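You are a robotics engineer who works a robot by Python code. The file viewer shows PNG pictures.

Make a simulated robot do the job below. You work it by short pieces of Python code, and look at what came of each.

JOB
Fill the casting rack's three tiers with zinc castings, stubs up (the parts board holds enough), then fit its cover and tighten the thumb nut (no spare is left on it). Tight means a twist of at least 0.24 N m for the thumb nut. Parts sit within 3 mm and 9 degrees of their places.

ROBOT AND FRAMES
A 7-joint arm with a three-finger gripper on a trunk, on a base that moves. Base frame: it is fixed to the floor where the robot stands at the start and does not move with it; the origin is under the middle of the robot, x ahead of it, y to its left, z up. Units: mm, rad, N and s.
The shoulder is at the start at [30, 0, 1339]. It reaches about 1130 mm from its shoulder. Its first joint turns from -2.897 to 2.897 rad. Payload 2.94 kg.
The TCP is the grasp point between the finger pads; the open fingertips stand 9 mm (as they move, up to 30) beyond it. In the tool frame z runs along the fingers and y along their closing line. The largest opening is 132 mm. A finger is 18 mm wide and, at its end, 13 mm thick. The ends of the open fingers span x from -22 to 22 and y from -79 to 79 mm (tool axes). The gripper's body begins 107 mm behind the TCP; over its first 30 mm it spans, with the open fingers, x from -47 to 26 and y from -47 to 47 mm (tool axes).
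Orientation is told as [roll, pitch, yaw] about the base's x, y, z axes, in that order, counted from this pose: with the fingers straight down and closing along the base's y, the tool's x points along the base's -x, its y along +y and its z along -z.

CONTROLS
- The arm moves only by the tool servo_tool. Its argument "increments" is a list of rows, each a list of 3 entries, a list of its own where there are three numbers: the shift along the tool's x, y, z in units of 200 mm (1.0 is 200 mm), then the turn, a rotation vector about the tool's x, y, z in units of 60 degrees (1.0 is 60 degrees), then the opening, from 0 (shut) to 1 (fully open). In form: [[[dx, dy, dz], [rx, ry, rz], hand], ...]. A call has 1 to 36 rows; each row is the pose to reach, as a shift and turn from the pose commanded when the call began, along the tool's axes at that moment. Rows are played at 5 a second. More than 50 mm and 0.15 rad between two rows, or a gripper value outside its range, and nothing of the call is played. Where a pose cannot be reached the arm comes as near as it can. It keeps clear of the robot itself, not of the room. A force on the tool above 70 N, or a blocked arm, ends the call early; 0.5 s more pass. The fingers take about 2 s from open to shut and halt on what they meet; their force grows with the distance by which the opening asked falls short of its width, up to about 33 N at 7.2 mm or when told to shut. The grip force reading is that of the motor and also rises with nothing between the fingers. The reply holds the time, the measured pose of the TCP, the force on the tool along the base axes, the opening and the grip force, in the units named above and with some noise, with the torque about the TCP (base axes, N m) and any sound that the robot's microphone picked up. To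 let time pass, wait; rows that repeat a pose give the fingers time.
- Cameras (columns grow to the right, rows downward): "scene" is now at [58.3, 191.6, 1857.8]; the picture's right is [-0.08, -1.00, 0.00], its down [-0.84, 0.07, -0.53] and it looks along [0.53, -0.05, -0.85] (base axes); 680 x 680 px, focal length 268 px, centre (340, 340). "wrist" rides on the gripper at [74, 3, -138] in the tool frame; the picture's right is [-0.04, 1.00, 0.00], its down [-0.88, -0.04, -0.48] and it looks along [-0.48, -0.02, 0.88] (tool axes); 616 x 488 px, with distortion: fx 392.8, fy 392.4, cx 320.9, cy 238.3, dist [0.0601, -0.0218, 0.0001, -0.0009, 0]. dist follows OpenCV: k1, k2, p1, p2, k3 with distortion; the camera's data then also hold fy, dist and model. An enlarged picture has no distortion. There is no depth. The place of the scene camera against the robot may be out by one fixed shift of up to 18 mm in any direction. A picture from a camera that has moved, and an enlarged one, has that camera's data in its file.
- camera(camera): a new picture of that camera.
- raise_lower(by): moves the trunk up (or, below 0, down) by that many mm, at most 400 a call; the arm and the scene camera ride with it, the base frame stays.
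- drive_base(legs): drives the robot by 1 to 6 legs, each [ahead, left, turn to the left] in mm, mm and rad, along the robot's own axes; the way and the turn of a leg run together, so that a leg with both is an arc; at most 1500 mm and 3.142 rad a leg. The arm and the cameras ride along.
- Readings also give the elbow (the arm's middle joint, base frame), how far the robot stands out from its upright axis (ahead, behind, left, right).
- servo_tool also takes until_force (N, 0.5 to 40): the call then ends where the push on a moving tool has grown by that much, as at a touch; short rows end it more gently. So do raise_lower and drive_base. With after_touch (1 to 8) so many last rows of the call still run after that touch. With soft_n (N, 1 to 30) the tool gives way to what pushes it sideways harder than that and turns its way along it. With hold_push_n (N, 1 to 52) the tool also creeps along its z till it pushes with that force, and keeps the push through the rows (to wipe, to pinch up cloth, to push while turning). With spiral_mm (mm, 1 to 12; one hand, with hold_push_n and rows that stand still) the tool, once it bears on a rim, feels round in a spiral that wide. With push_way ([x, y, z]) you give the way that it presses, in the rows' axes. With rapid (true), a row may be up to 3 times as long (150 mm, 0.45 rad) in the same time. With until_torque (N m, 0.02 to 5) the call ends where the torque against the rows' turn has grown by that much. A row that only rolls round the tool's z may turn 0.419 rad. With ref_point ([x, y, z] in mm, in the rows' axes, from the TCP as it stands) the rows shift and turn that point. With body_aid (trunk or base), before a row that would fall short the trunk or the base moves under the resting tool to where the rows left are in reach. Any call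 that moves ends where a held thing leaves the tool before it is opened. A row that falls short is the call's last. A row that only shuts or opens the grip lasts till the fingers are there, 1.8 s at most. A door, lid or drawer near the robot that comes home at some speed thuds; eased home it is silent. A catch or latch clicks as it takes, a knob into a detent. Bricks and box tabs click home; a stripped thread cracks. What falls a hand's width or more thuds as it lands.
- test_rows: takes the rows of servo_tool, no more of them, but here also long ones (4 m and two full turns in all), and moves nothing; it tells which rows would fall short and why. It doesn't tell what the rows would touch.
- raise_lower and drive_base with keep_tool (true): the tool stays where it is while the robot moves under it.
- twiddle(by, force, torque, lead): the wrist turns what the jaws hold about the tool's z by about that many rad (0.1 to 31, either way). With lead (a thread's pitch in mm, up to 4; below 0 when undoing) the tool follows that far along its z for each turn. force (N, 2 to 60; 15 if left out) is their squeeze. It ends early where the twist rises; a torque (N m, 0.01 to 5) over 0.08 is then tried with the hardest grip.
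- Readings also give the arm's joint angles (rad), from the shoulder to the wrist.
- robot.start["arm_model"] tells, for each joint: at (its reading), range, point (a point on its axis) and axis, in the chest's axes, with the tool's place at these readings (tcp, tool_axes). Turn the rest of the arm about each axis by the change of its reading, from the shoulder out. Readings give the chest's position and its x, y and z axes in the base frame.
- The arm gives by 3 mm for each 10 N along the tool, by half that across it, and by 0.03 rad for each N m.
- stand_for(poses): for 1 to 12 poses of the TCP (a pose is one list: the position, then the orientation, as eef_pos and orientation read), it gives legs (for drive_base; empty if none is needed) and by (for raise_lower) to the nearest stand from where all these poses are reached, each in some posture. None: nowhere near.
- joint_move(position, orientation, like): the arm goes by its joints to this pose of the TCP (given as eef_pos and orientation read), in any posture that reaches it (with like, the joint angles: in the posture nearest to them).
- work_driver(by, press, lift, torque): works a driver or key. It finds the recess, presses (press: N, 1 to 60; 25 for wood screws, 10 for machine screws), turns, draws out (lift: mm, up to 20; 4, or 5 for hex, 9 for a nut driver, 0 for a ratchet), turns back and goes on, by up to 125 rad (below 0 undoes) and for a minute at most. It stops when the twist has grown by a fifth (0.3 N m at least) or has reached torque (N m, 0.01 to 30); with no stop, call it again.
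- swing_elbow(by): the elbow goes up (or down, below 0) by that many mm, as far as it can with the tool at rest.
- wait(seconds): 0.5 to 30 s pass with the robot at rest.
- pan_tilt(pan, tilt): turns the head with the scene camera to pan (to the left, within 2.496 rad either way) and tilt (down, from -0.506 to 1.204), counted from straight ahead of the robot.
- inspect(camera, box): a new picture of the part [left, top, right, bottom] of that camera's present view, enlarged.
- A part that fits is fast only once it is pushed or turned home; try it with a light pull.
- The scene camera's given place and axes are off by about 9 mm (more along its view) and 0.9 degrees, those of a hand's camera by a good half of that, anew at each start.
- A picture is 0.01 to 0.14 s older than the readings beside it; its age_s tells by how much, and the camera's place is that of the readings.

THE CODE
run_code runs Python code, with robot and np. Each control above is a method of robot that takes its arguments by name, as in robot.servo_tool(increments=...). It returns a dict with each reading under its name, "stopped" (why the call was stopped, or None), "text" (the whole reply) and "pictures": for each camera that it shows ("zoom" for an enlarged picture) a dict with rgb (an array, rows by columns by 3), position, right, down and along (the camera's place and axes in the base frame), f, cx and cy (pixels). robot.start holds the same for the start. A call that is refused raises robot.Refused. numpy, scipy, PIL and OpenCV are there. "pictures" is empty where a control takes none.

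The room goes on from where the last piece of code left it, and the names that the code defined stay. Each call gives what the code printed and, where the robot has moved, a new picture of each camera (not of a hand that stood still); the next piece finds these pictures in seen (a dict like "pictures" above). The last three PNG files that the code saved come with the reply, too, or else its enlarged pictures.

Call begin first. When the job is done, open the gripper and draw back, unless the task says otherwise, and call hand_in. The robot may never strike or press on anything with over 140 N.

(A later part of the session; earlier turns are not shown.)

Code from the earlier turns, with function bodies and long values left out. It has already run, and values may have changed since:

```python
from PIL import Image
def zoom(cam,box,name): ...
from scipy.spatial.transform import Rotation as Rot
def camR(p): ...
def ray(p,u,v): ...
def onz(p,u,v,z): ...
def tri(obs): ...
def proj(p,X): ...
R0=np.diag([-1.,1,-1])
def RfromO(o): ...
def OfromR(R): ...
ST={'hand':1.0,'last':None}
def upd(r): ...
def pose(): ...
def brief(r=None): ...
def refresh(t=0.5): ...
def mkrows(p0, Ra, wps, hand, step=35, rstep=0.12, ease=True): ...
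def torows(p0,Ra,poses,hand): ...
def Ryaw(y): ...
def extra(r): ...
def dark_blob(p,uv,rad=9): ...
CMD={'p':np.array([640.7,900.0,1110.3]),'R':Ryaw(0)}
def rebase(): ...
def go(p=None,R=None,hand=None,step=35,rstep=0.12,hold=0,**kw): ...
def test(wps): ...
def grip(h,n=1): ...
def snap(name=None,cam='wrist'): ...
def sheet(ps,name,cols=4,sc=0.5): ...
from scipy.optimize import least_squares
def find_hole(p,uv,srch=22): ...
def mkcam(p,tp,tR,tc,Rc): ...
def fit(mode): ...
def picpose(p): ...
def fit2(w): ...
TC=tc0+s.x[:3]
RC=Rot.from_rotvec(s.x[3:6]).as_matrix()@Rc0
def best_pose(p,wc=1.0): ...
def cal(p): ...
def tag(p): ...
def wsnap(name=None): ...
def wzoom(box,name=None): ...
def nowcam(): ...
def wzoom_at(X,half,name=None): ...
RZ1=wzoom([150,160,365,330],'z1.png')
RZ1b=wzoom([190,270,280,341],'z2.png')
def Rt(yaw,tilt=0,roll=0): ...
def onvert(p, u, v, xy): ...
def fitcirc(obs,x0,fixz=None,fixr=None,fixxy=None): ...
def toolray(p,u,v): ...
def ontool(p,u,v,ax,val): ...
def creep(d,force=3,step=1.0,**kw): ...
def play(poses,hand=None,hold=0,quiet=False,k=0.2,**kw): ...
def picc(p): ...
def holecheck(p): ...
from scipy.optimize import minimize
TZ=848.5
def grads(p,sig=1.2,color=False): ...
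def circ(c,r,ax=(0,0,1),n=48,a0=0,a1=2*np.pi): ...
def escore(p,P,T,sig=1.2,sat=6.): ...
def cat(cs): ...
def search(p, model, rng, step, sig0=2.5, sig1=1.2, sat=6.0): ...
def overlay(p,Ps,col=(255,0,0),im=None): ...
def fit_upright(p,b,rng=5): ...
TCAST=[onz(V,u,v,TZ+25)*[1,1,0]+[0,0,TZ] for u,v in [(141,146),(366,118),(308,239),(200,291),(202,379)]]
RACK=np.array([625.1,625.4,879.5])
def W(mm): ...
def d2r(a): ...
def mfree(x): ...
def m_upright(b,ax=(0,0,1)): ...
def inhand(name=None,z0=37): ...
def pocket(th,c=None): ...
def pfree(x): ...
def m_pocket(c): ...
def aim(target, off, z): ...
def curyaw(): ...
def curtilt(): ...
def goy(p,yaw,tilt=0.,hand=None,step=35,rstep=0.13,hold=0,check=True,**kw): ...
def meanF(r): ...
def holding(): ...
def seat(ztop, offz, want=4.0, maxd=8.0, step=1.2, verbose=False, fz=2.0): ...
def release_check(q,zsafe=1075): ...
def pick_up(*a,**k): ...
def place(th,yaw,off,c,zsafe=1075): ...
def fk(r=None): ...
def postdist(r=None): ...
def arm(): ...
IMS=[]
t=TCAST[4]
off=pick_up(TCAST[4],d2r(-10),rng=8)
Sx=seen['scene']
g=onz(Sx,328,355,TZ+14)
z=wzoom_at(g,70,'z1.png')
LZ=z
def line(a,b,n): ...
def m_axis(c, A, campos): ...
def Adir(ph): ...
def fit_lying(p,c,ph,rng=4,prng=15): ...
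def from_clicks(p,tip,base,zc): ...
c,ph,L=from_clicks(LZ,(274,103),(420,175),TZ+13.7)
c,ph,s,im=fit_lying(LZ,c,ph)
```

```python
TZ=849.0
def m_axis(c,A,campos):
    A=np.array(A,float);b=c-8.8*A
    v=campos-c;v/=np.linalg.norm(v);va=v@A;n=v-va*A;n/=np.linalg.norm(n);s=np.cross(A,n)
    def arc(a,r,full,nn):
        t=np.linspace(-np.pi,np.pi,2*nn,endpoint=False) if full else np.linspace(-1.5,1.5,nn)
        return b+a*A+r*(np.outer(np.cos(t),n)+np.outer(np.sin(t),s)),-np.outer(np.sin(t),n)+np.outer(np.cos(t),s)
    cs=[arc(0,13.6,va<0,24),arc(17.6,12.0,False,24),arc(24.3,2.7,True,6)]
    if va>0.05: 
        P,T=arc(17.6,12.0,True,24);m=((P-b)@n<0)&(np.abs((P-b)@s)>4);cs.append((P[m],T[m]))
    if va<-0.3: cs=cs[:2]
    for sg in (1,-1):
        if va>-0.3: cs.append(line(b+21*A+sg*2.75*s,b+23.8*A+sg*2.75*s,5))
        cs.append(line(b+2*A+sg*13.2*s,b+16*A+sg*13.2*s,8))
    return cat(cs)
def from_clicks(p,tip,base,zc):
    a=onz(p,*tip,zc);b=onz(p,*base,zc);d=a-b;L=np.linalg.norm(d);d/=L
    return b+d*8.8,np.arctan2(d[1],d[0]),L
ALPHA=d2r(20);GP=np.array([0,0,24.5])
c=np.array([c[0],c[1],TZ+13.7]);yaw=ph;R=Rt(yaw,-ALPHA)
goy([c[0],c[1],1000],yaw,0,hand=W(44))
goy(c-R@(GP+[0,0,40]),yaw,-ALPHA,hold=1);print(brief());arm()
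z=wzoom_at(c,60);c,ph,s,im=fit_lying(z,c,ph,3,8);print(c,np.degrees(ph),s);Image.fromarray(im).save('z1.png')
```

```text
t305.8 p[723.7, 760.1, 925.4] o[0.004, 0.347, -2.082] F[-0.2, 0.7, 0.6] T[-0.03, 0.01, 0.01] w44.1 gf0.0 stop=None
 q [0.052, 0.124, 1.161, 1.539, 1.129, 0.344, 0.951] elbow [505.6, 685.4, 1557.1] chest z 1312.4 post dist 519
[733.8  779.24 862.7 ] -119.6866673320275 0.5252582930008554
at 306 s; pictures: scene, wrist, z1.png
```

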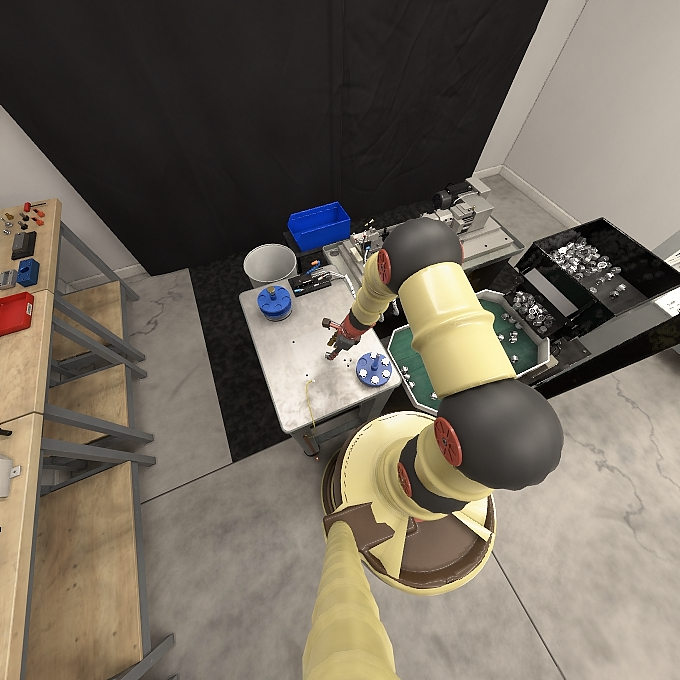

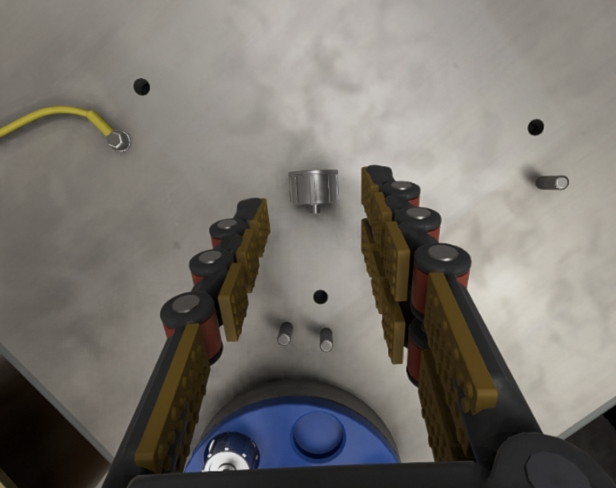

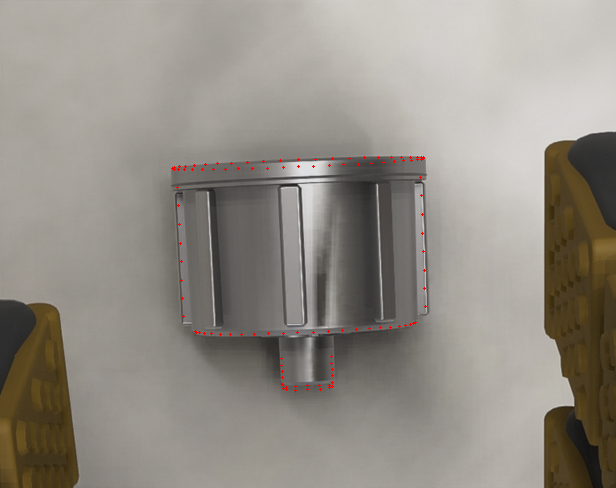

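```python
a=aim(c,GP,z);R=CMD['R']
go(a-R[:,2]*25,k=0);r=go(a-R[:,2]*3,step=10,until_force=5,k=0);print(brief())
r=play([(a-R[:,2]*1.5,R),(a,R)],hold=3,k=0);print(brief(),meanF(r))
r=grip(W(21),3);print(brief(),meanF(r))
r=go(CMD['p']+[0,0,40],step=10,hold=1);print(brief())
z=wzoom([255,165,375,260],'z1.png')
```

```text
t307.9 p[730.2, 771.6, 887.4] o[0.004, 0.347, -2.082] F[0.4, 0.1, -0.2] T[0.01, 0.01, 0.03] w44.1 gf0.0 stop=None
t309.0 p[729.5, 771.1, 885.7] o[0.004, 0.347, -2.082] F[-0.3, -0.3, 0.2] T[-0.01, 0.01, -0.04] w44.1 gf0.0 stop=None [ 0.04 -0.12  0.55]
t310.8 p[729.4, 771.0, 885.5] o[0.001, 0.353, -2.084] F[0.0, -1.5, 2.0] T[0.01, -0.01, -0.02] w27.4 gf25.2 stop=None [0.41 0.05 1.28]
t312.3 p[730.8, 770.3, 925.1] o[0.002, 0.353, -2.081] F[-0.3, -0.2, 0.2] T[-0.01, 0.04, 0.05] w27.4 gf25.3 stop=None
at 312 s; pictures: scene, wrist, z1.png
```

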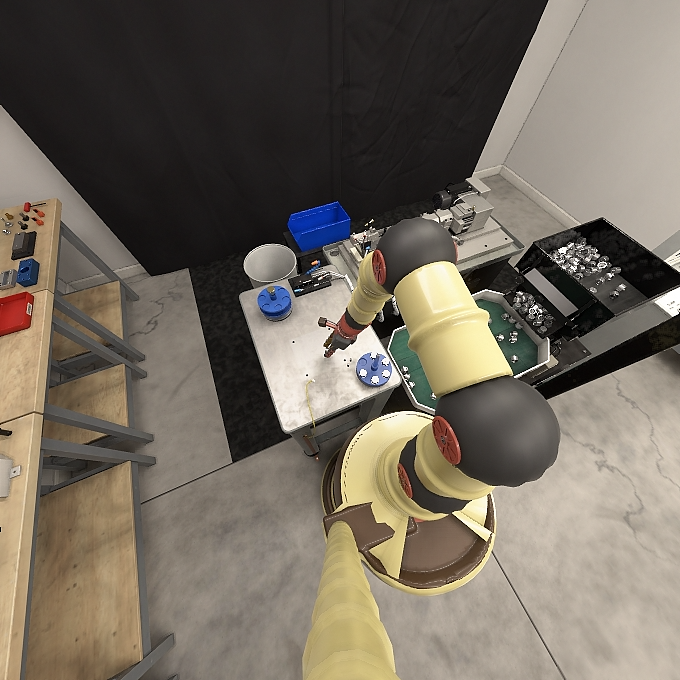

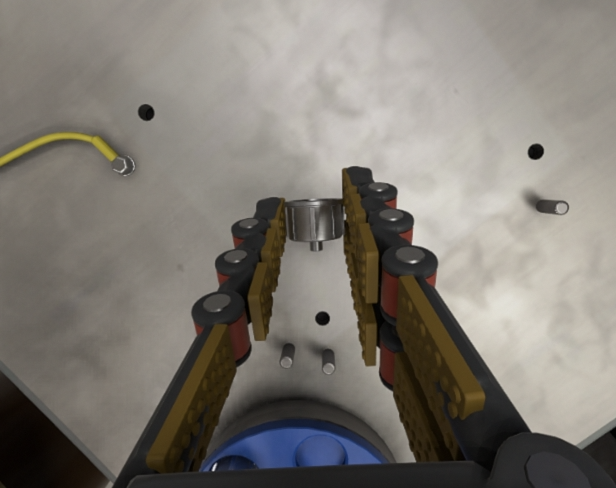

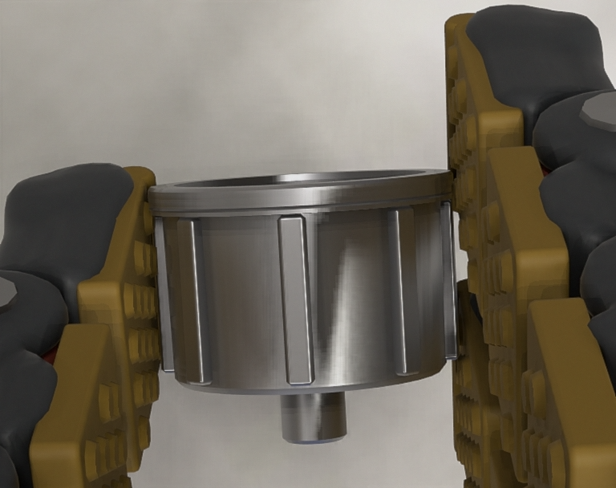

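```python
GAM=d2r(38)
def rel_height(gam): return 22*np.sin(abs(gam))+5.5*np.cos(gam)+0.8   # casting centre above floor with finger corner clear
spot=np.array([830,840,TZ]);yaw=0.23
goy([800,820,990],yaw,0)
R=Rt(yaw,GAM);a=spot+[0,0,rel_height(GAM)]-R@GP
goy(a+[0,0,40],yaw,GAM,hold=1);print(brief());arm()
r=go(a+[0,0,3],step=10,until_force=5,k=0);print(brief())
r=creep([0,0,-6],2.5,0.6,k=0);print(brief(),a)
z=wzoom([235,150,395,277],'z1.png')
zs=zoom('scene',[290,310,350,370],'z2.png')
```

```text
t318.9 p[816.5, 836.3, 926.8] o[0.006, -0.661, 0.224] F[-0.3, 0.0, -0.4] T[-0.03, 0.01, 0.0] w27.4 gf24.5 stop=None
 q [-0.232, 0.115, 1.196, 1.539, -0.005, -0.374, 0.012] elbow [498.4, 759.5, 1526.3] chest z 1285.0 post dist 537
t320.8 p[814.9, 836.2, 890.5] o[-0.001, -0.666, 0.227] F[0.3, 0.1, 0.1] T[0.02, 0.03, 0.01] w27.4 gf24.3 stop=None
  STOPPED stopped in row 9: the force on the tool changed by as much as was asked; the commanded pos
t323.2 p[813.4, 836.5, 886.8] o[-0.001, -0.666, 0.227] F[0.1, 0.0, -0.3] T[-0.01, -0.01, 0.01] w27.4 gf25.6 stop=stopped in row 9: the force on the tool changed by as much as was asked; the commanded pose now lies on the row's line, as far along as the tool got [815.31 836.56 886.98]
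at 323 s; pictures: scene, wrist, z1.png, z2.png
```

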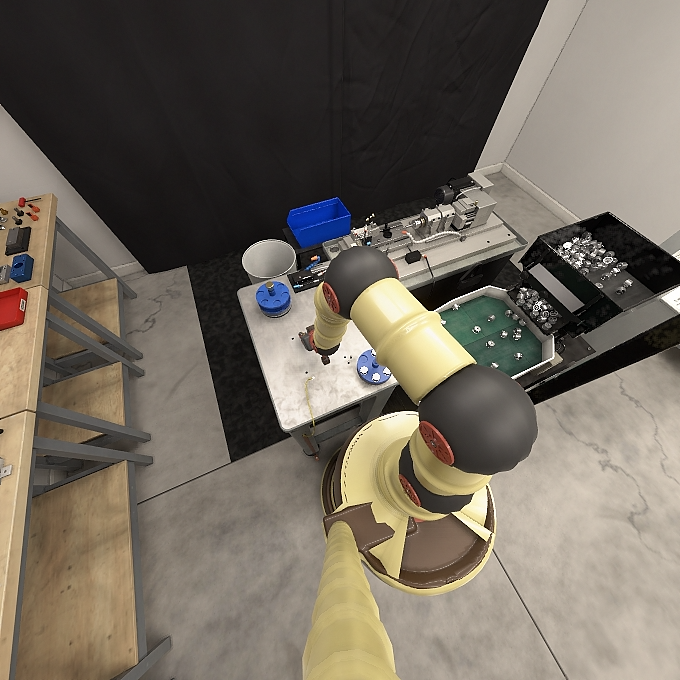

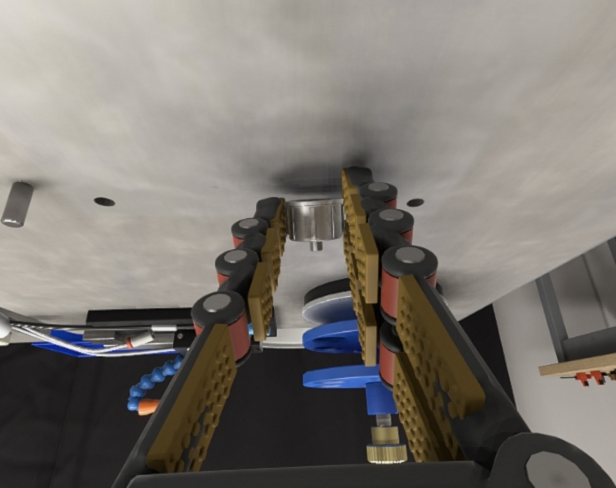

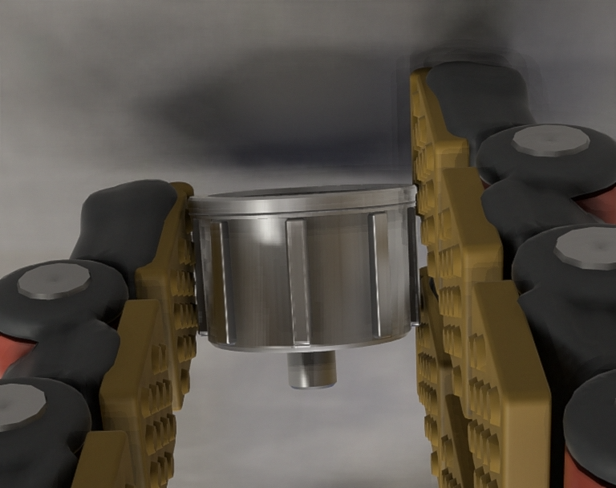

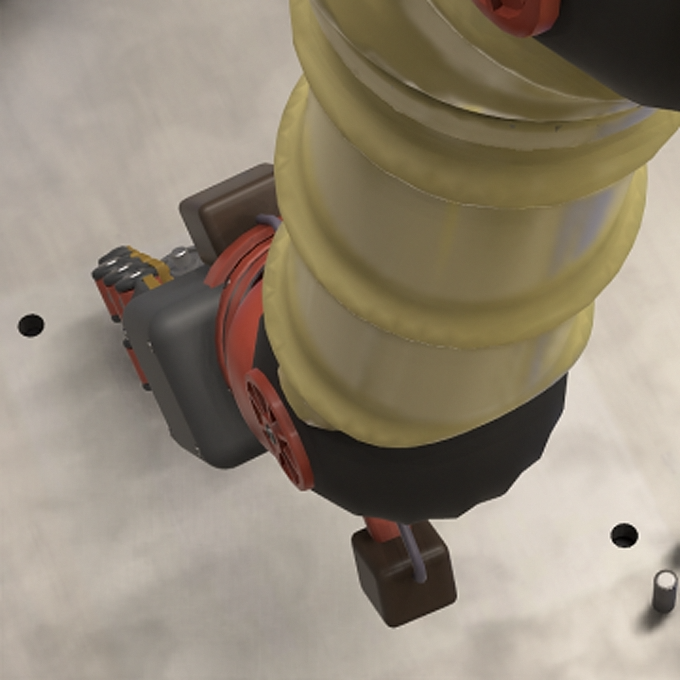

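```python
go(CMD['p']+[0,0,0.7],k=0)
r=grip(W(42),4);print(brief())
z=wzoom([235,130,395,257],'z1.png')
go(CMD['p']-CMD['R'][:,2]*40+[0,0,20],step=15)
t=spot-6.75*Adir(yaw)
goy([t[0],t[1],TZ+37+60],yaw,0,hold=1)
z=wzoom_at(t+[0,0,15],60);b,s,im=fit_upright(z,t,8);print(b-t,s);Image.fromarray(im).save('z2.png')
```

```text
t325.0 p[814.6, 836.7, 886.1] o[0.0, -0.663, 0.229] F[0.1, 0.0, 0.0] T[-0.01, 0.03, 0.05] w41.6 gf0.1 stop=None
[-3.18 -2.5   0.  ] 0.61128931062737
at 329 s; pictures: scene, wrist, z1.png, z2.png
```

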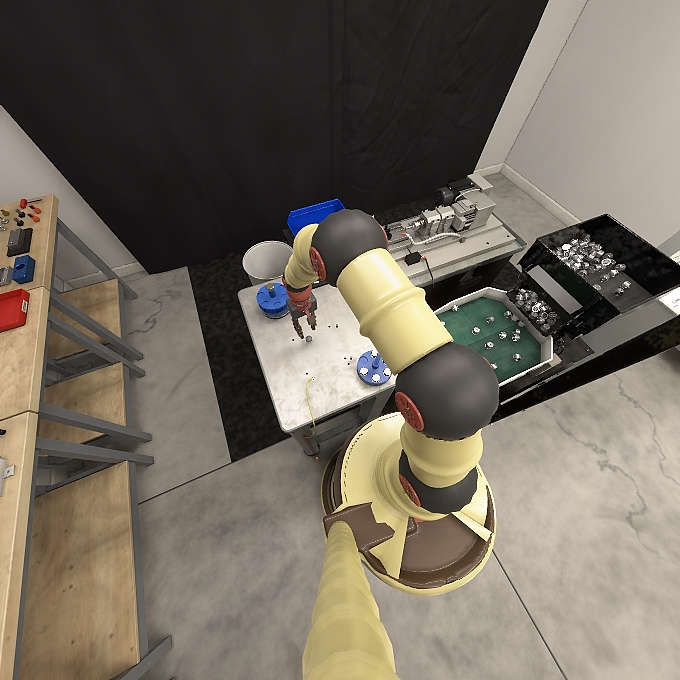

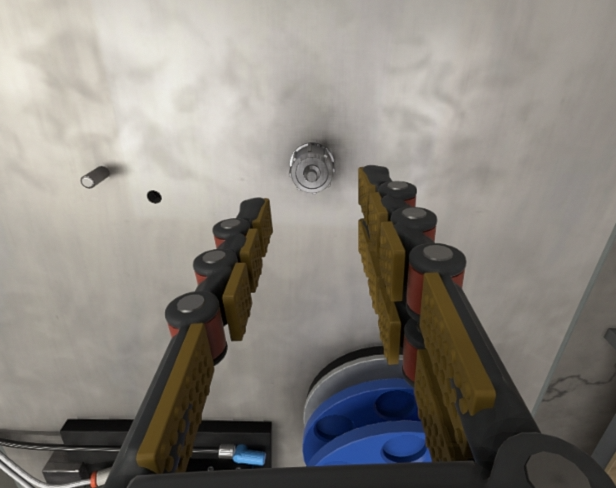

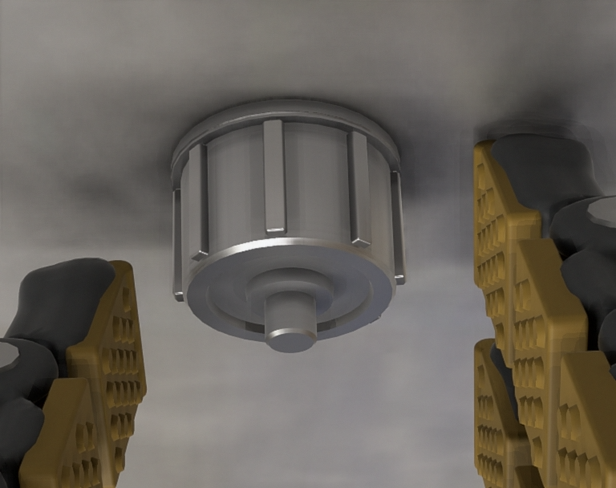

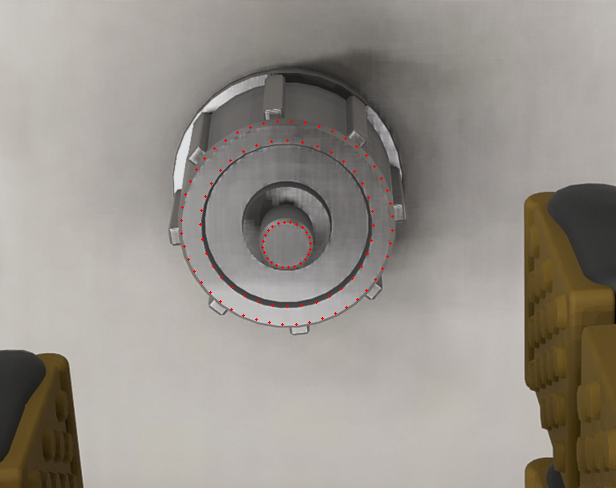

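```python
def m_upright(b,ax=(0,0,1)):
    b=np.array(b,float);ax=np.array(ax,float)
    return cat([circ(b+ax*17.7,12.0,ax,48),circ(b+ax*24.5,2.64,ax,24),circ(b+ax*17.7,9.8,ax,36)])
import inspect as _i
def pick_up(t,yaw,zsafe=1075,open_=44,rng=6,hgrip=37,direct=False):
    if holding(): raise RuntimeError('hand is not empty')
    t=np.array(t,float)
    if not direct:
        if CMD['p'][2]<zsafe-3: go([*CMD['p'][:2],zsafe])
        goy([t[0],t[1],zsafe],yaw,hand=W(open_))
    r=goy([t[0],t[1],t[2]+hgrip+35],yaw,hold=1,step=30,hand=W(open_))
    z=wzoom_at(t+[0,0,15],60);b,s,im=fit_upright(z,t,rng)
    print(' found',b,'d',(b-t)[:2],'score %.2f'%s)
    if s<0.5: IMS.append(im);Image.fromarray(im).save('err.png');raise RuntimeError('bad fit')
    a=aim(b,np.array([0,0,hgrip]),z)
    go([a[0],a[1],CMD['p'][2]-8],k=0)
    r=go(a,step=12,until_force=6,k=0)
    if r['stopped']: raise RuntimeError('touch on the way down '+brief())
    r=grip(W(22),2)
    if not 25<r['grip_width']<28.5: raise RuntimeError('width '+brief())
    r=go(CMD['p']+[0,0,45],step=15,hold=1)
    z=wzoom([255,165,375,260]);qc=mkcam(z,np.zeros(3),R0,TC,RC)
    bb,s,im=fit_upright(qc,[0,0,-hgrip],4);off=R0.T@bb;ST['off']=off
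    print(' held',off,'score %.2f'%s,'w',r['grip_width'],'gf',r['gripper_force'])
    if s<0.45 or not 25<r['grip_width']<28.5: Image.fromarray(im).save('err.png');raise RuntimeError('bad hold')
    return off
IMS=[]
off=pick_up(b,d2r(0),direct=True);place(41.7,d2r(-108.3),off,RACK)
goy([640,650,1085],d2r(-70),-0.25,hand=1.0,hold=1)
z=wzoom_at(RACK+[0,0,15],110,'z1.png');T1Z=z
for th in (101.7,41.7,-18.3,-78.3,-138.3,161.7):
    q=pocket(th);bb,s,im=fit_upright(z,q-[0,0,5.3],3);print(th,(bb-q)[:2],round(s,2))
```

```text
found [821.04 835.21 849.  ] d [ 0.79 -0.75] score 0.78
 held [ 1.26 -0.33 37.  ] score 0.67 w 27.7 gf 19.0
 pocket d [-0.07 -0.16] score 0.61
Traceback (most recent call last):
  File "code45", line 29, in <module>
    off=pick_up(b,d2r(0),direct=True);place(41.7,d2r(-108.3),off,RACK)
                                      ~~~~~^^^^^^^^^^^^^^^^^^^^^^^^^^^
  File "code36", line 41, in place
    p0=CMD['p'].copy();depth,F=seat(q[2],off[2]);print(' depth %.1f'%depth,'F',F,'shift',(CMD['p']-p0)[:2])
                               ~~~~^^^^^^^^^^^^^
  File "code36", line 17, in seat
    raise RuntimeError('not seated '+brief()+str(F))
RuntimeError: not seated t358.2 p[660.6, 657.9, 912.3] o[-0.001, 0.004, -1.886] F[0.0, -0.2, 7.4] T[0.04, -0.01, 0.02] w27.7 gf19.0 stop=None[-0.51  0.17  6.84]
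at 358 s; pictures: scene, wrist, 364_zoom.png, 369_zoom.png, 374_zoom.png
```

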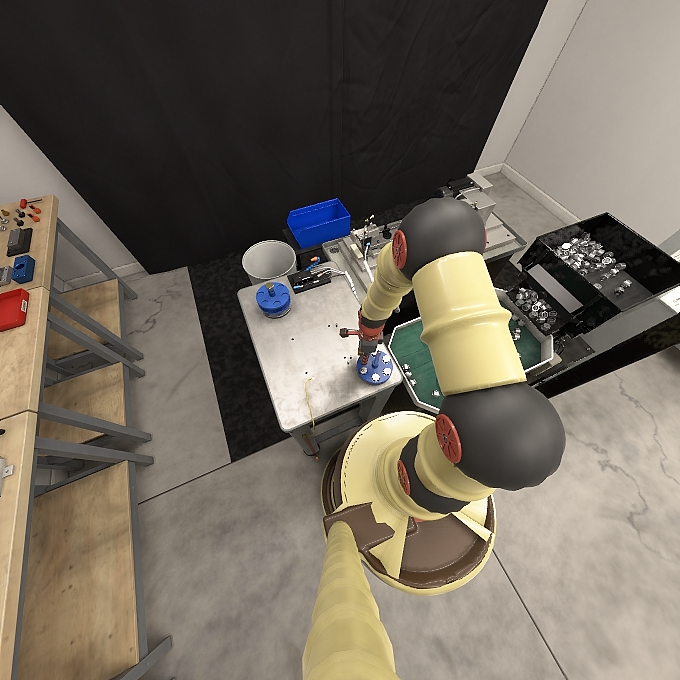

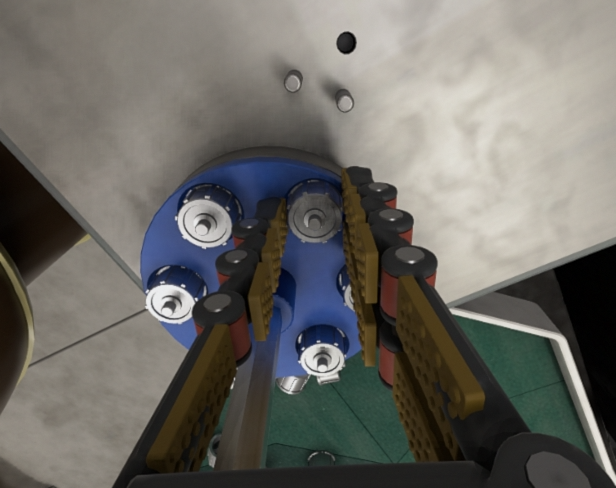

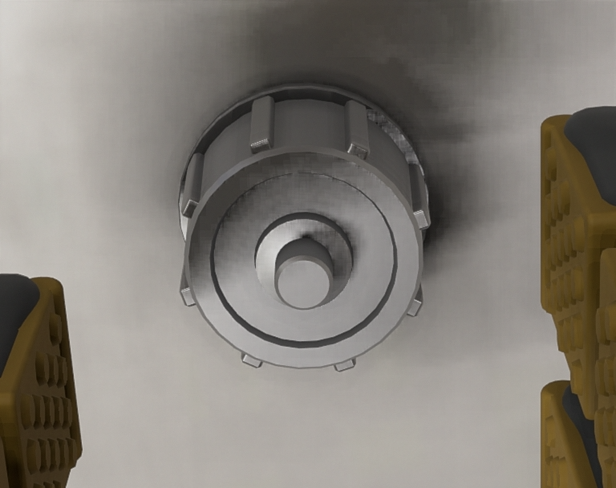

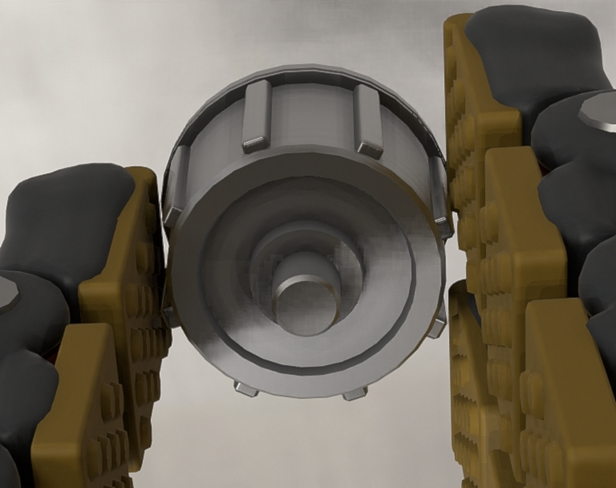

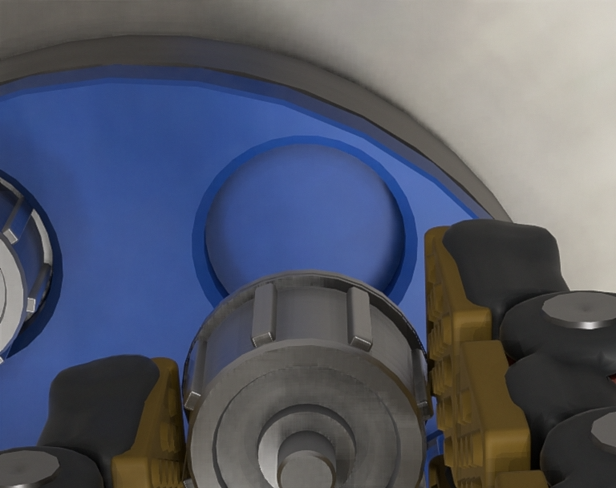

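```python
go(CMD['p']+[0,0,1.0],k=0)
IMS=[];release_check(pocket(41.7))
goy([640,650,1085],d2r(-70),-0.25,hand=1.0,hold=1)
z=wzoom_at(RACK+[0,0,15],110,'z1.png');T1Z=z
for th in (101.7,41.7,-18.3,-78.3,-138.3,161.7):
    q=pocket(th);bb,s,im=fit_upright(z,q-[0,0,5.0],3);print(th,(bb-q)[:2],round(s,2))
goy([650,800,1075],-1.6,0.3);goy([650,790,930],-1.6,0.8,hold=1)
z=wzoom_at(RACK+[0,0,10],110,'z2.png');T1S=z
```

```text
seat [-1.17 -0.26] score 0.69
101.7 [0.53 0.36] 0.97
41.7 [-0.17  0.16] 0.97
-18.3 [0.19 0.27] 0.9
-78.3 [0.59 0.7 ] 0.89
-138.3 [0.56 0.45] 0.86
161.7 [ 0.54 -0.29] 0.89
at 370 s; pictures: scene, wrist, z1.png, z2.png
```

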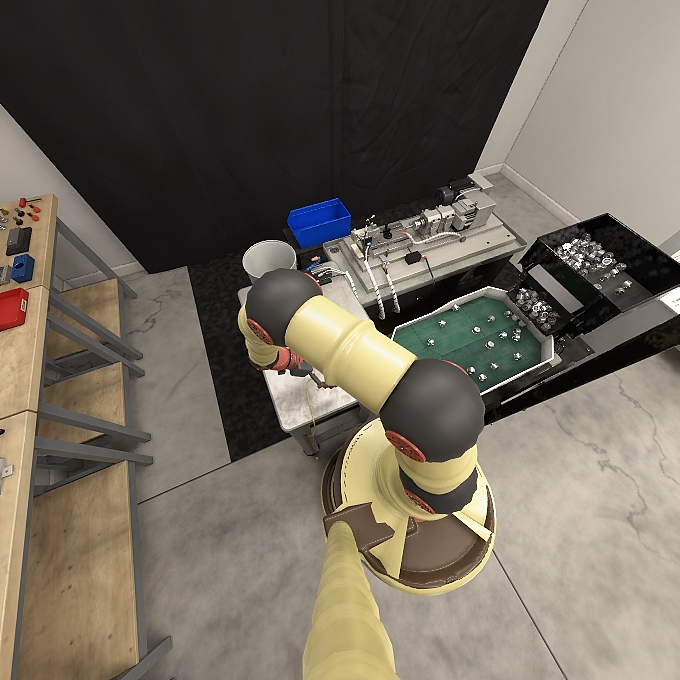

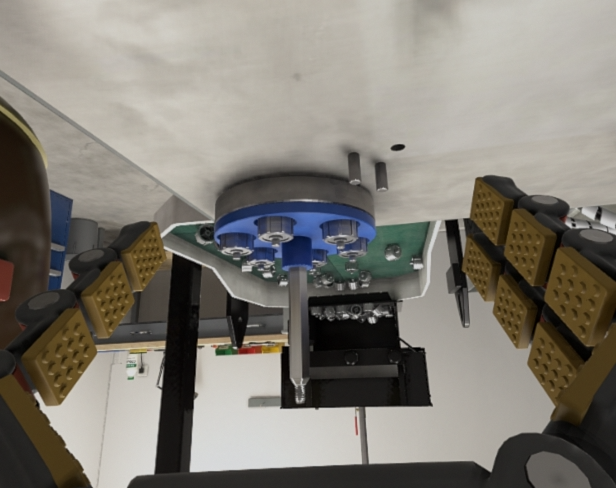

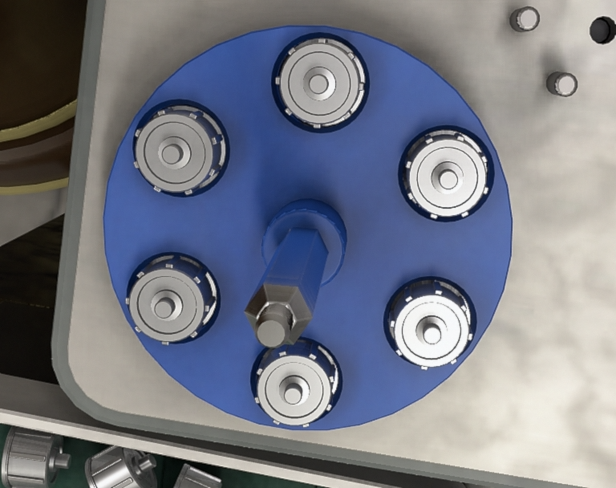

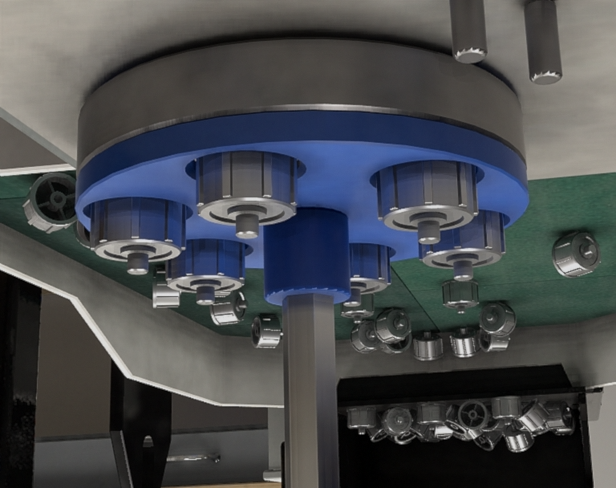

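```python
for th,(u,v) in {101.7:(246,234),41.7:(429,240)}.items(): print(th,onvert(T1S,u,v,pocket(th)))
goy([680,830,1075],-1.3,0.2)
NUT=np.array([1021.1,932.5,987.5])
goy([900,890,1080],0.1,0,hand=W(50))
goy([NUT[0],NUT[1],1045],0.1,0,hold=1);print(brief());arm()
z=wzoom_at(NUT,60)
x,s=search(z,lambda x:circ(NUT+[x[0],x[1],0],x[2]+15.2,n=72),[4,4,1],[.5,.5,.5],3,2.0);print(x,s)
overlay(z,circ(NUT+[x[0],x[1],0],x[2]+15.2,n=72)[0]).save('z1.png');NZ=z;nx=x
```

```text
101.7 [614.82 674.38 898.35]
41.7 [661.76 658.65 898.42]
t377.0 p[1019.2, 930.7, 1046.4] o[-0.002, 0.001, 0.098] F[-0.1, -0.6, -0.7] T[-0.06, -0.01, -0.01] w49.7 gf0.1 stop=None
 q [-0.29, 0.918, 0.319, 0.773, -0.002, 1.124, 0.194] elbow [635.0, 817.1, 1460.9] chest z 1289.9 post dist 537
[ 1.15  0.51 -0.32] 0.5460330239364742
at 377 s; pictures: scene, wrist, z1.png
```

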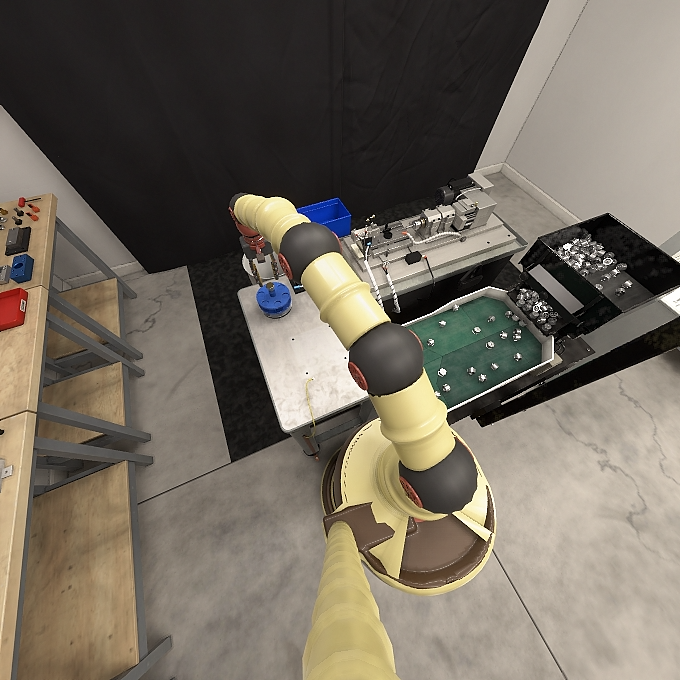

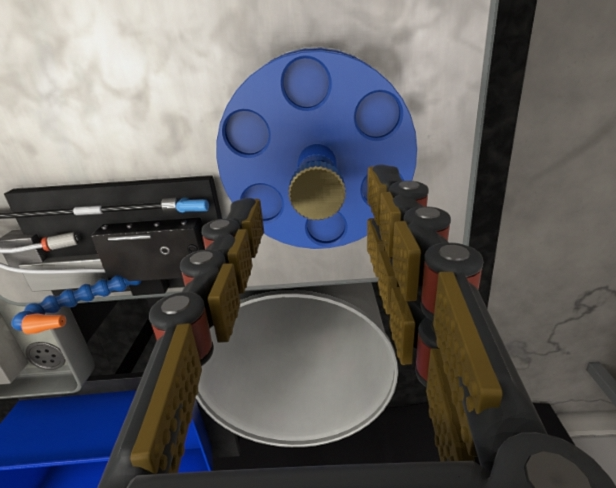

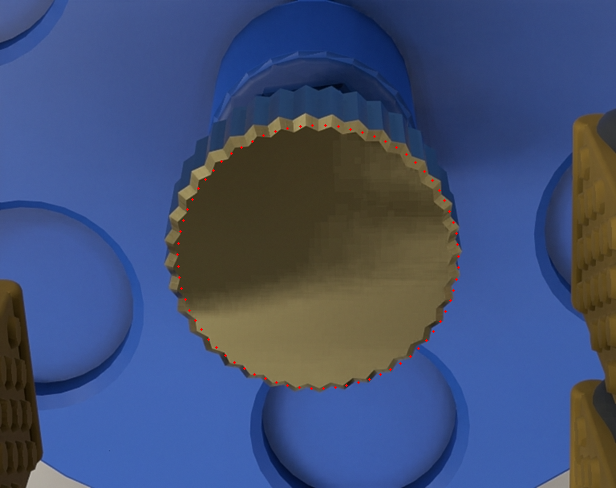

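```python
n0=onz(NZ,314,255.5,987.5);print(n0)
a=aim(n0,np.array([0,0,18.5]),NZ)
go([a[0],a[1],1035],k=0);r=go(a,step=10,until_force=6,k=0);print(brief())
r=grip(W(26),4);print(brief(),meanF(r))
NG0=wzoom([250,165,380,268],'z1.png')
r=creep([0,0,8],5,0.8,k=0);print(brief())
r=refresh(1);print(meanF(r))
NG1=wzoom([250,165,380,268],'z2.png')
```

```text
[1021.62  932.53  987.5 ]
t379.6 p[1022.8, 933.7, 1004.1] o[-0.002, 0.001, 0.098] F[0.0, 0.2, -0.4] T[0.0, -0.04, -0.02] w49.7 gf0.1 stop=None
t381.4 p[1023.3, 933.8, 1004.0] o[-0.002, 0.006, 0.098] F[-1.7, -2.7, -0.6] T[-0.04, 0.04, -0.01] w31.1 gf19.1 stop=None [-0.3  -0.57  0.15]
t383.9 p[1021.8, 932.7, 1013.7] o[-0.001, 0.004, 0.096] F[0.6, -0.8, -0.1] T[0.01, 0.01, -0.02] w31.1 gf19.2 stop=None
[ 0.17  0.38 -0.99]
at 385 s; pictures: scene, wrist, z1.png, z2.png
```

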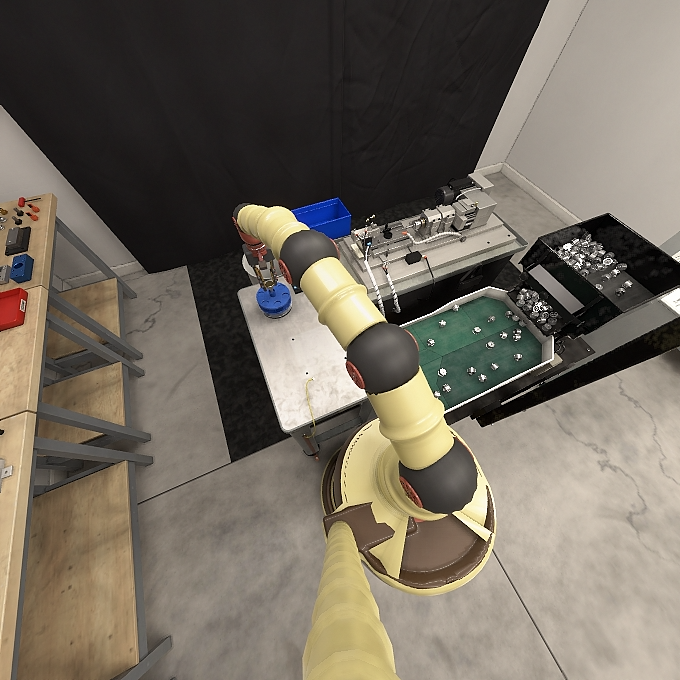

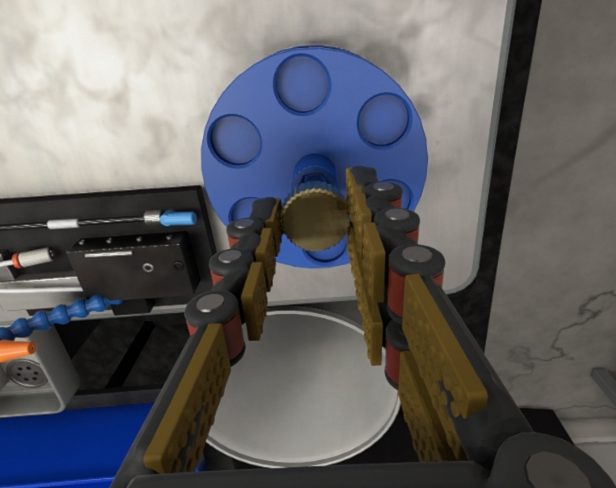

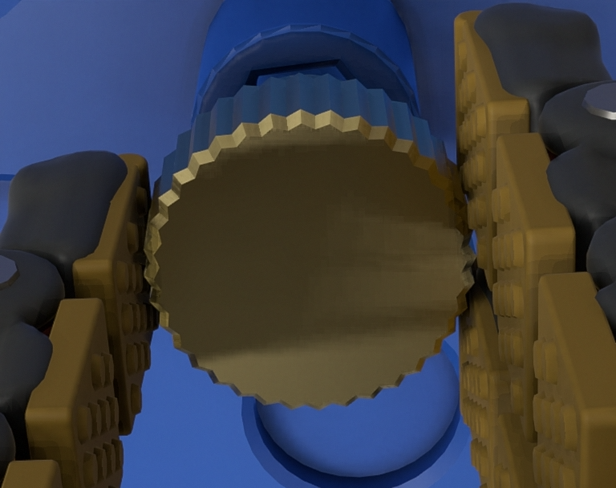

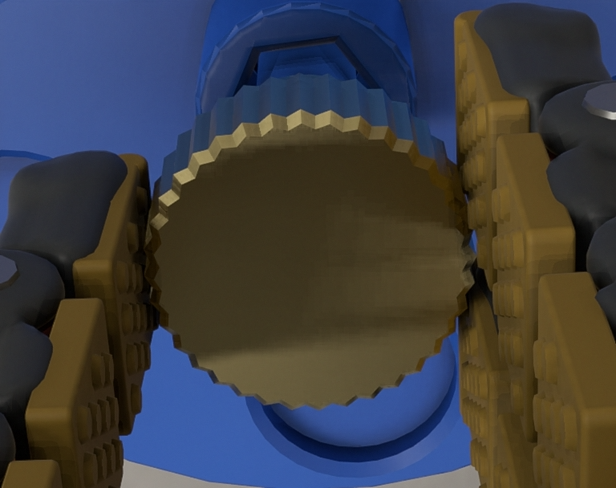

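```python
r=go(CMD['p']+[0,0,45],step=10,until_force=5);print(brief())
assert not r['stopped']
NP=np.array([770.,935.,TZ])
goy([NP[0],NP[1],1058],0.1)
r=goy([NP[0],NP[1],TZ+43.5+6],0.1,step=25,hold=1);print(brief())
r=creep([0,0,-10],2.5,0.6,k=0);print(brief())
assert r['stopped']
NUTZ=r['eef_pos'][2]
r=grip(W(46),3);print(brief())
go(CMD['p']+[0,0,45],step=15,hold=1)
z=wzoom_at(NP+[0,0,20],60,'z1.png')
goy([900,920,1060],0.1,0);goy([1000,930,1060],0.1,-0.3,hand=W(100),hold=1)
STAND=np.array([1021.6,932.5,928.0])
z=wzoom_at(STAND+[0,0,15],130,'z2.png');SA=z
SAb=wzoom_at(STAND+[0,0,25],40,'z3.png')
```

```text
t387.4 p[1023.1, 934.1, 1059.1] o[-0.001, 0.004, 0.096] F[-0.4, 0.0, -0.9] T[-0.01, 0.01, -0.01] w31.1 gf18.8 stop=None
t392.0 p[769.3, 935.4, 899.4] o[0.001, -0.004, 0.097] F[0.5, -0.7, -1.2] T[0.0, 0.0, -0.01] w31.1 gf19.4 stop=None
  STOPPED stopped in row 14: the force on the tool changed by as much as was asked; the commanded po
t395.3 p[769.5, 934.7, 891.6] o[0.001, -0.003, 0.097] F[-0.3, -0.2, -0.3] T[0.02, 0.03, -0.01] w31.1 gf18.9 stop=stopped in row 14: the force on the tool changed by as much as was asked; the commanded pose now lies on the row's line, as far along as the tool got
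t396.6 p[770.5, 933.2, 891.8] o[-0.001, -0.003, 0.097] F[-0.2, -0.8, -0.1] T[0.02, -0.01, -0.01] w45.6 gf0.1 stop=None
at 402 s; pictures: scene, wrist, z1.png, z2.png, z3.png
```

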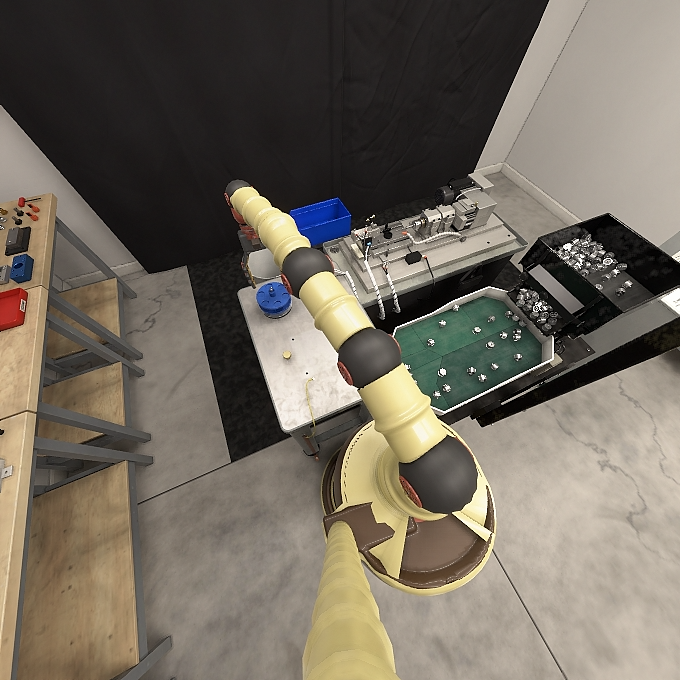

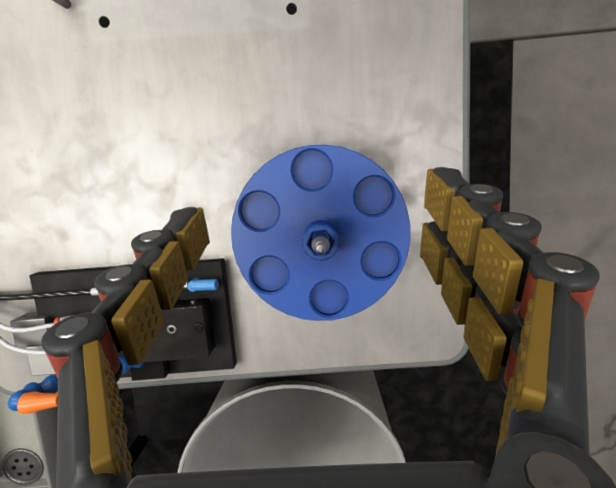

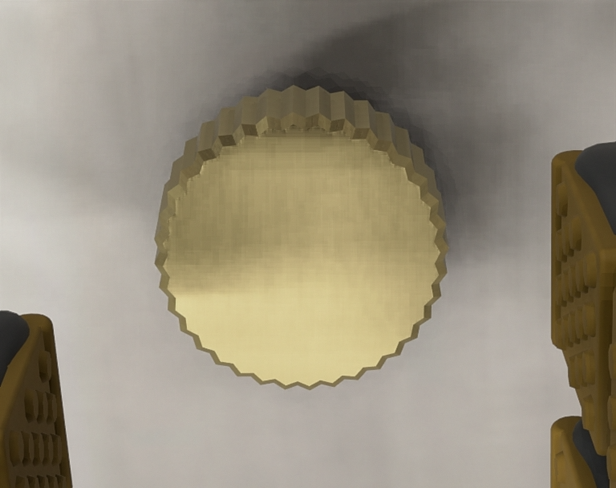

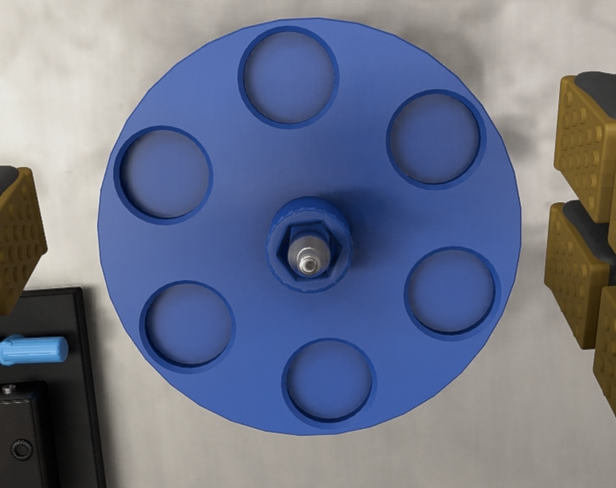

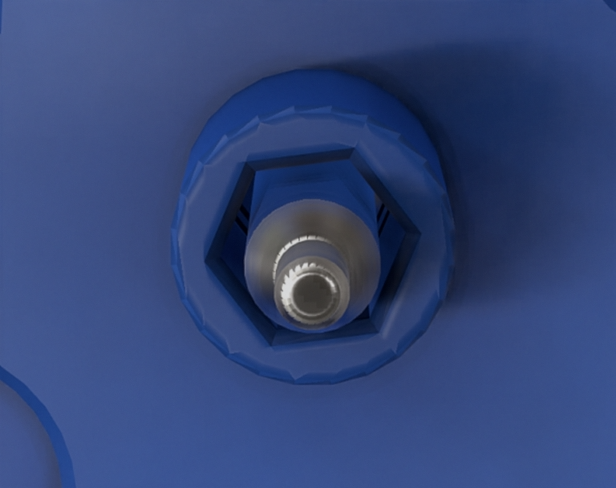

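```python
def hexinfo(P):
    P=np.array(P)[:,:2]
    def res(x):
        d=P-x[:2];a=np.arctan2(d[:,1],d[:,0]);k=np.round((a-x[3])/(np.pi/3))
        return (d-x[2]*np.stack([np.cos(x[3]+k*np.pi/3),np.sin(x[3]+k*np.pi/3)],1)).ravel()
    c=P.mean(0);d=P[0]-c;s=least_squares(res,[*c,np.linalg.norm(d),np.arctan2(d[1],d[0])])
    return s.x[:2],'AF %.2f'%(s.x[2]*np.sqrt(3)),'flat normal %.1f'%((np.degrees(s.x[3])+30)%60),np.abs(s.fun).max()
print('hole top',hexinfo([onz(SAb,u,v,953) for u,v in [(246,160),(356,147),(419,233),(378,332),(271,347),(205,260)]]))
print('hole in',hexinfo([onz(SAb,u,v,951.8) for u,v in [(255,170),(351,158),(406,231),(369,318),(275,331),(219,258)]]))
print('post',hexinfo([onz(RZ1b,u,v,991) for u,v in [(234,270),(266,220),(342,219),(383,271),(352,321)]]))
def m_tier(c,th,n=30): return cat([circ(pocket(th+60*k,c),15.75,n=n) for k in range(6)])
def fit_tier(p,c,th0=None,rng=3):
    c=np.array(c,float)
    if th0 is None:
        sc=[(escore(p,*m_tier(c,t),4,3),t) for t in np.arange(0,60,1.5)];th0=max(sc)[1]
    x,s=search(p,lambda x:m_tier(c+[x[0],x[1],0],th0+x[2]),[rng,rng,3],[1,1,1],2.0,1.0,sat=3)
    return c+[x[0],x[1],0],(th0+x[2])%60,s
c2,th2,s=fit_tier(SA,STAND);print('tier on stand',c2,th2,s)
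print('tier 1',fit_tier(RZ1,RACK))
overlay(SA,m_tier(c2,th2)[0]).save('z1.png')
print('pin top',onz(SAb,312,293,975))
```

```text
hole top (array([1021.12,  932.7 ]), 'AF 16.97', 'flat normal 10.3', np.float64(0.18780205993472698))
hole in (array([1021.15,  932.7 ]), 'AF 14.81', 'flat normal 10.4', np.float64(0.15698796941816173))
post (array([625.32, 625.44]), 'AF 13.65', 'flat normal 42.0', np.float64(0.1361773620441049))
tier on stand [1021.11  932.7   928.  ] 10.513439218408731 0.9062625992772594
tier 1 (array([625.08, 624.89, 879.  ]), np.float64(41.83876031778303), np.float64(0.9228680429287909))
pin top [1020.62  932.64  975.  ]
at 402 s; pictures: z1.png
```

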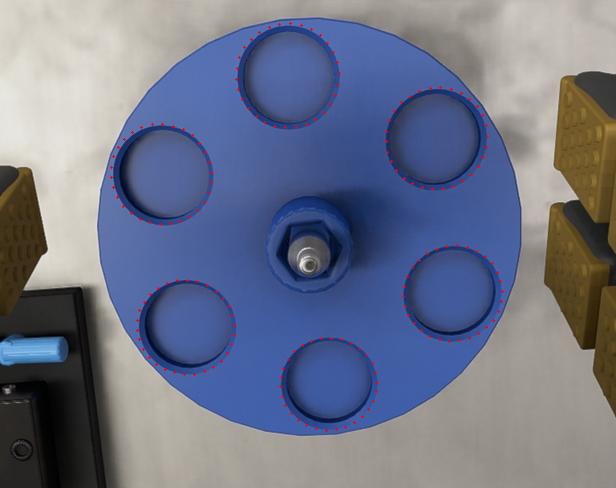

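```python
def lift_off(dz,step=4,force=6):
    r=creep([0,0,dz],force,step,k=0)
    if r['stopped']: raise RuntimeError('caught '+brief())
    return r
def tier_inhand(zt=34,name=None):
    z=wzoom([170,80,470,318]);qc=mkcam(z,np.zeros(3),R0,TC,RC)
    c0=np.array([0,0,-zt])
    def mod(x):
        Rm=Rot.from_rotvec([d2r(x[4]),d2r(x[5]),0]).as_matrix();P,T=m_tier(np.zeros(3),x[2],40)
        return P@Rm.T+c0+[x[0],x[1],x[3]],T@Rm.T
    x,s=search(qc,lambda x:mod([*x,0,0,0]),[2,2,4],[1,1,1],2.0,1.0,sat=3)
    x0=np.r_[x,0,0,0];o=minimize(lambda x:-escore(qc,*mod(x),1.0,3),x0,method='Nelder-Mead',options=dict(initial_simplex=x0+np.vstack([np.zeros(6),np.eye(6)*0.4]),maxiter=1500,xatol=0.005,fatol=1e-5))
    if name: overlay(qc,mod(o.x)[0]).save(name)
    print(' in hand 3dof',x,'%.2f'%s,' 6dof',o.x,'%.2f'%-o.fun)
    return x,o.x
yaw=d2r(th2)
goy([c2[0],c2[1],1030],yaw,0,hand=W(42),hold=1)
z=wzoom_at(c2,150);cc,tt,s=fit_tier(z,c2,th2);print(cc,tt,s)
a=aim(cc,np.array([0,0,34]),z)
go([a[0],a[1],1015],k=0);r=go(a,step=10,until_force=5,k=0);print(brief());assert not r['stopped']
r=grip(W(19),4);print(brief(),meanF(r))
tier_inhand(34)
lift_off(12,1.5);r=refresh(1);print(meanF(r))
lift_off(80,5);print(brief())
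x3,x6=tier_inhand(34,'z1.png')
```

```text
[1022.45  931.95  928.  ] 10.544896126038655 0.778645446879301
t406.7 p[1024.1, 931.7, 963.3] o[0.005, 0.001, 0.184] F[0.3, -0.6, -0.4] T[-0.01, 0.0, 0.04] w41.9 gf0.0 stop=None
t409.2 p[1024.1, 932.0, 963.6] o[0.001, 0.001, 0.185] F[-0.2, -0.2, 0.0] T[-0.05, -0.02, 0.0] w25.1 gf26.1 stop=None [-0.09  0.02 -0.07]
 in hand 3dof [-0.94 -0.1   0.09] 0.63  6dof [-0.54 -0.09  0.11 -0.96  0.01 -0.05] 0.66
[ 0.03 -0.04 -1.48]
t416.6 p[1022.9, 930.7, 1054.8] o[0.001, 0.001, 0.185] F[-0.4, -0.6, -0.9] T[0.0, 0.01, 0.01] w25.1 gf25.1 stop=None
 in hand 3dof [-0.95 -0.08  0.1 ] 0.64  6dof [-0.59 -0.07  0.07 -0.86 -0.01 -0.03] 0.66
at 417 s; pictures: scene, wrist, z1.png
```

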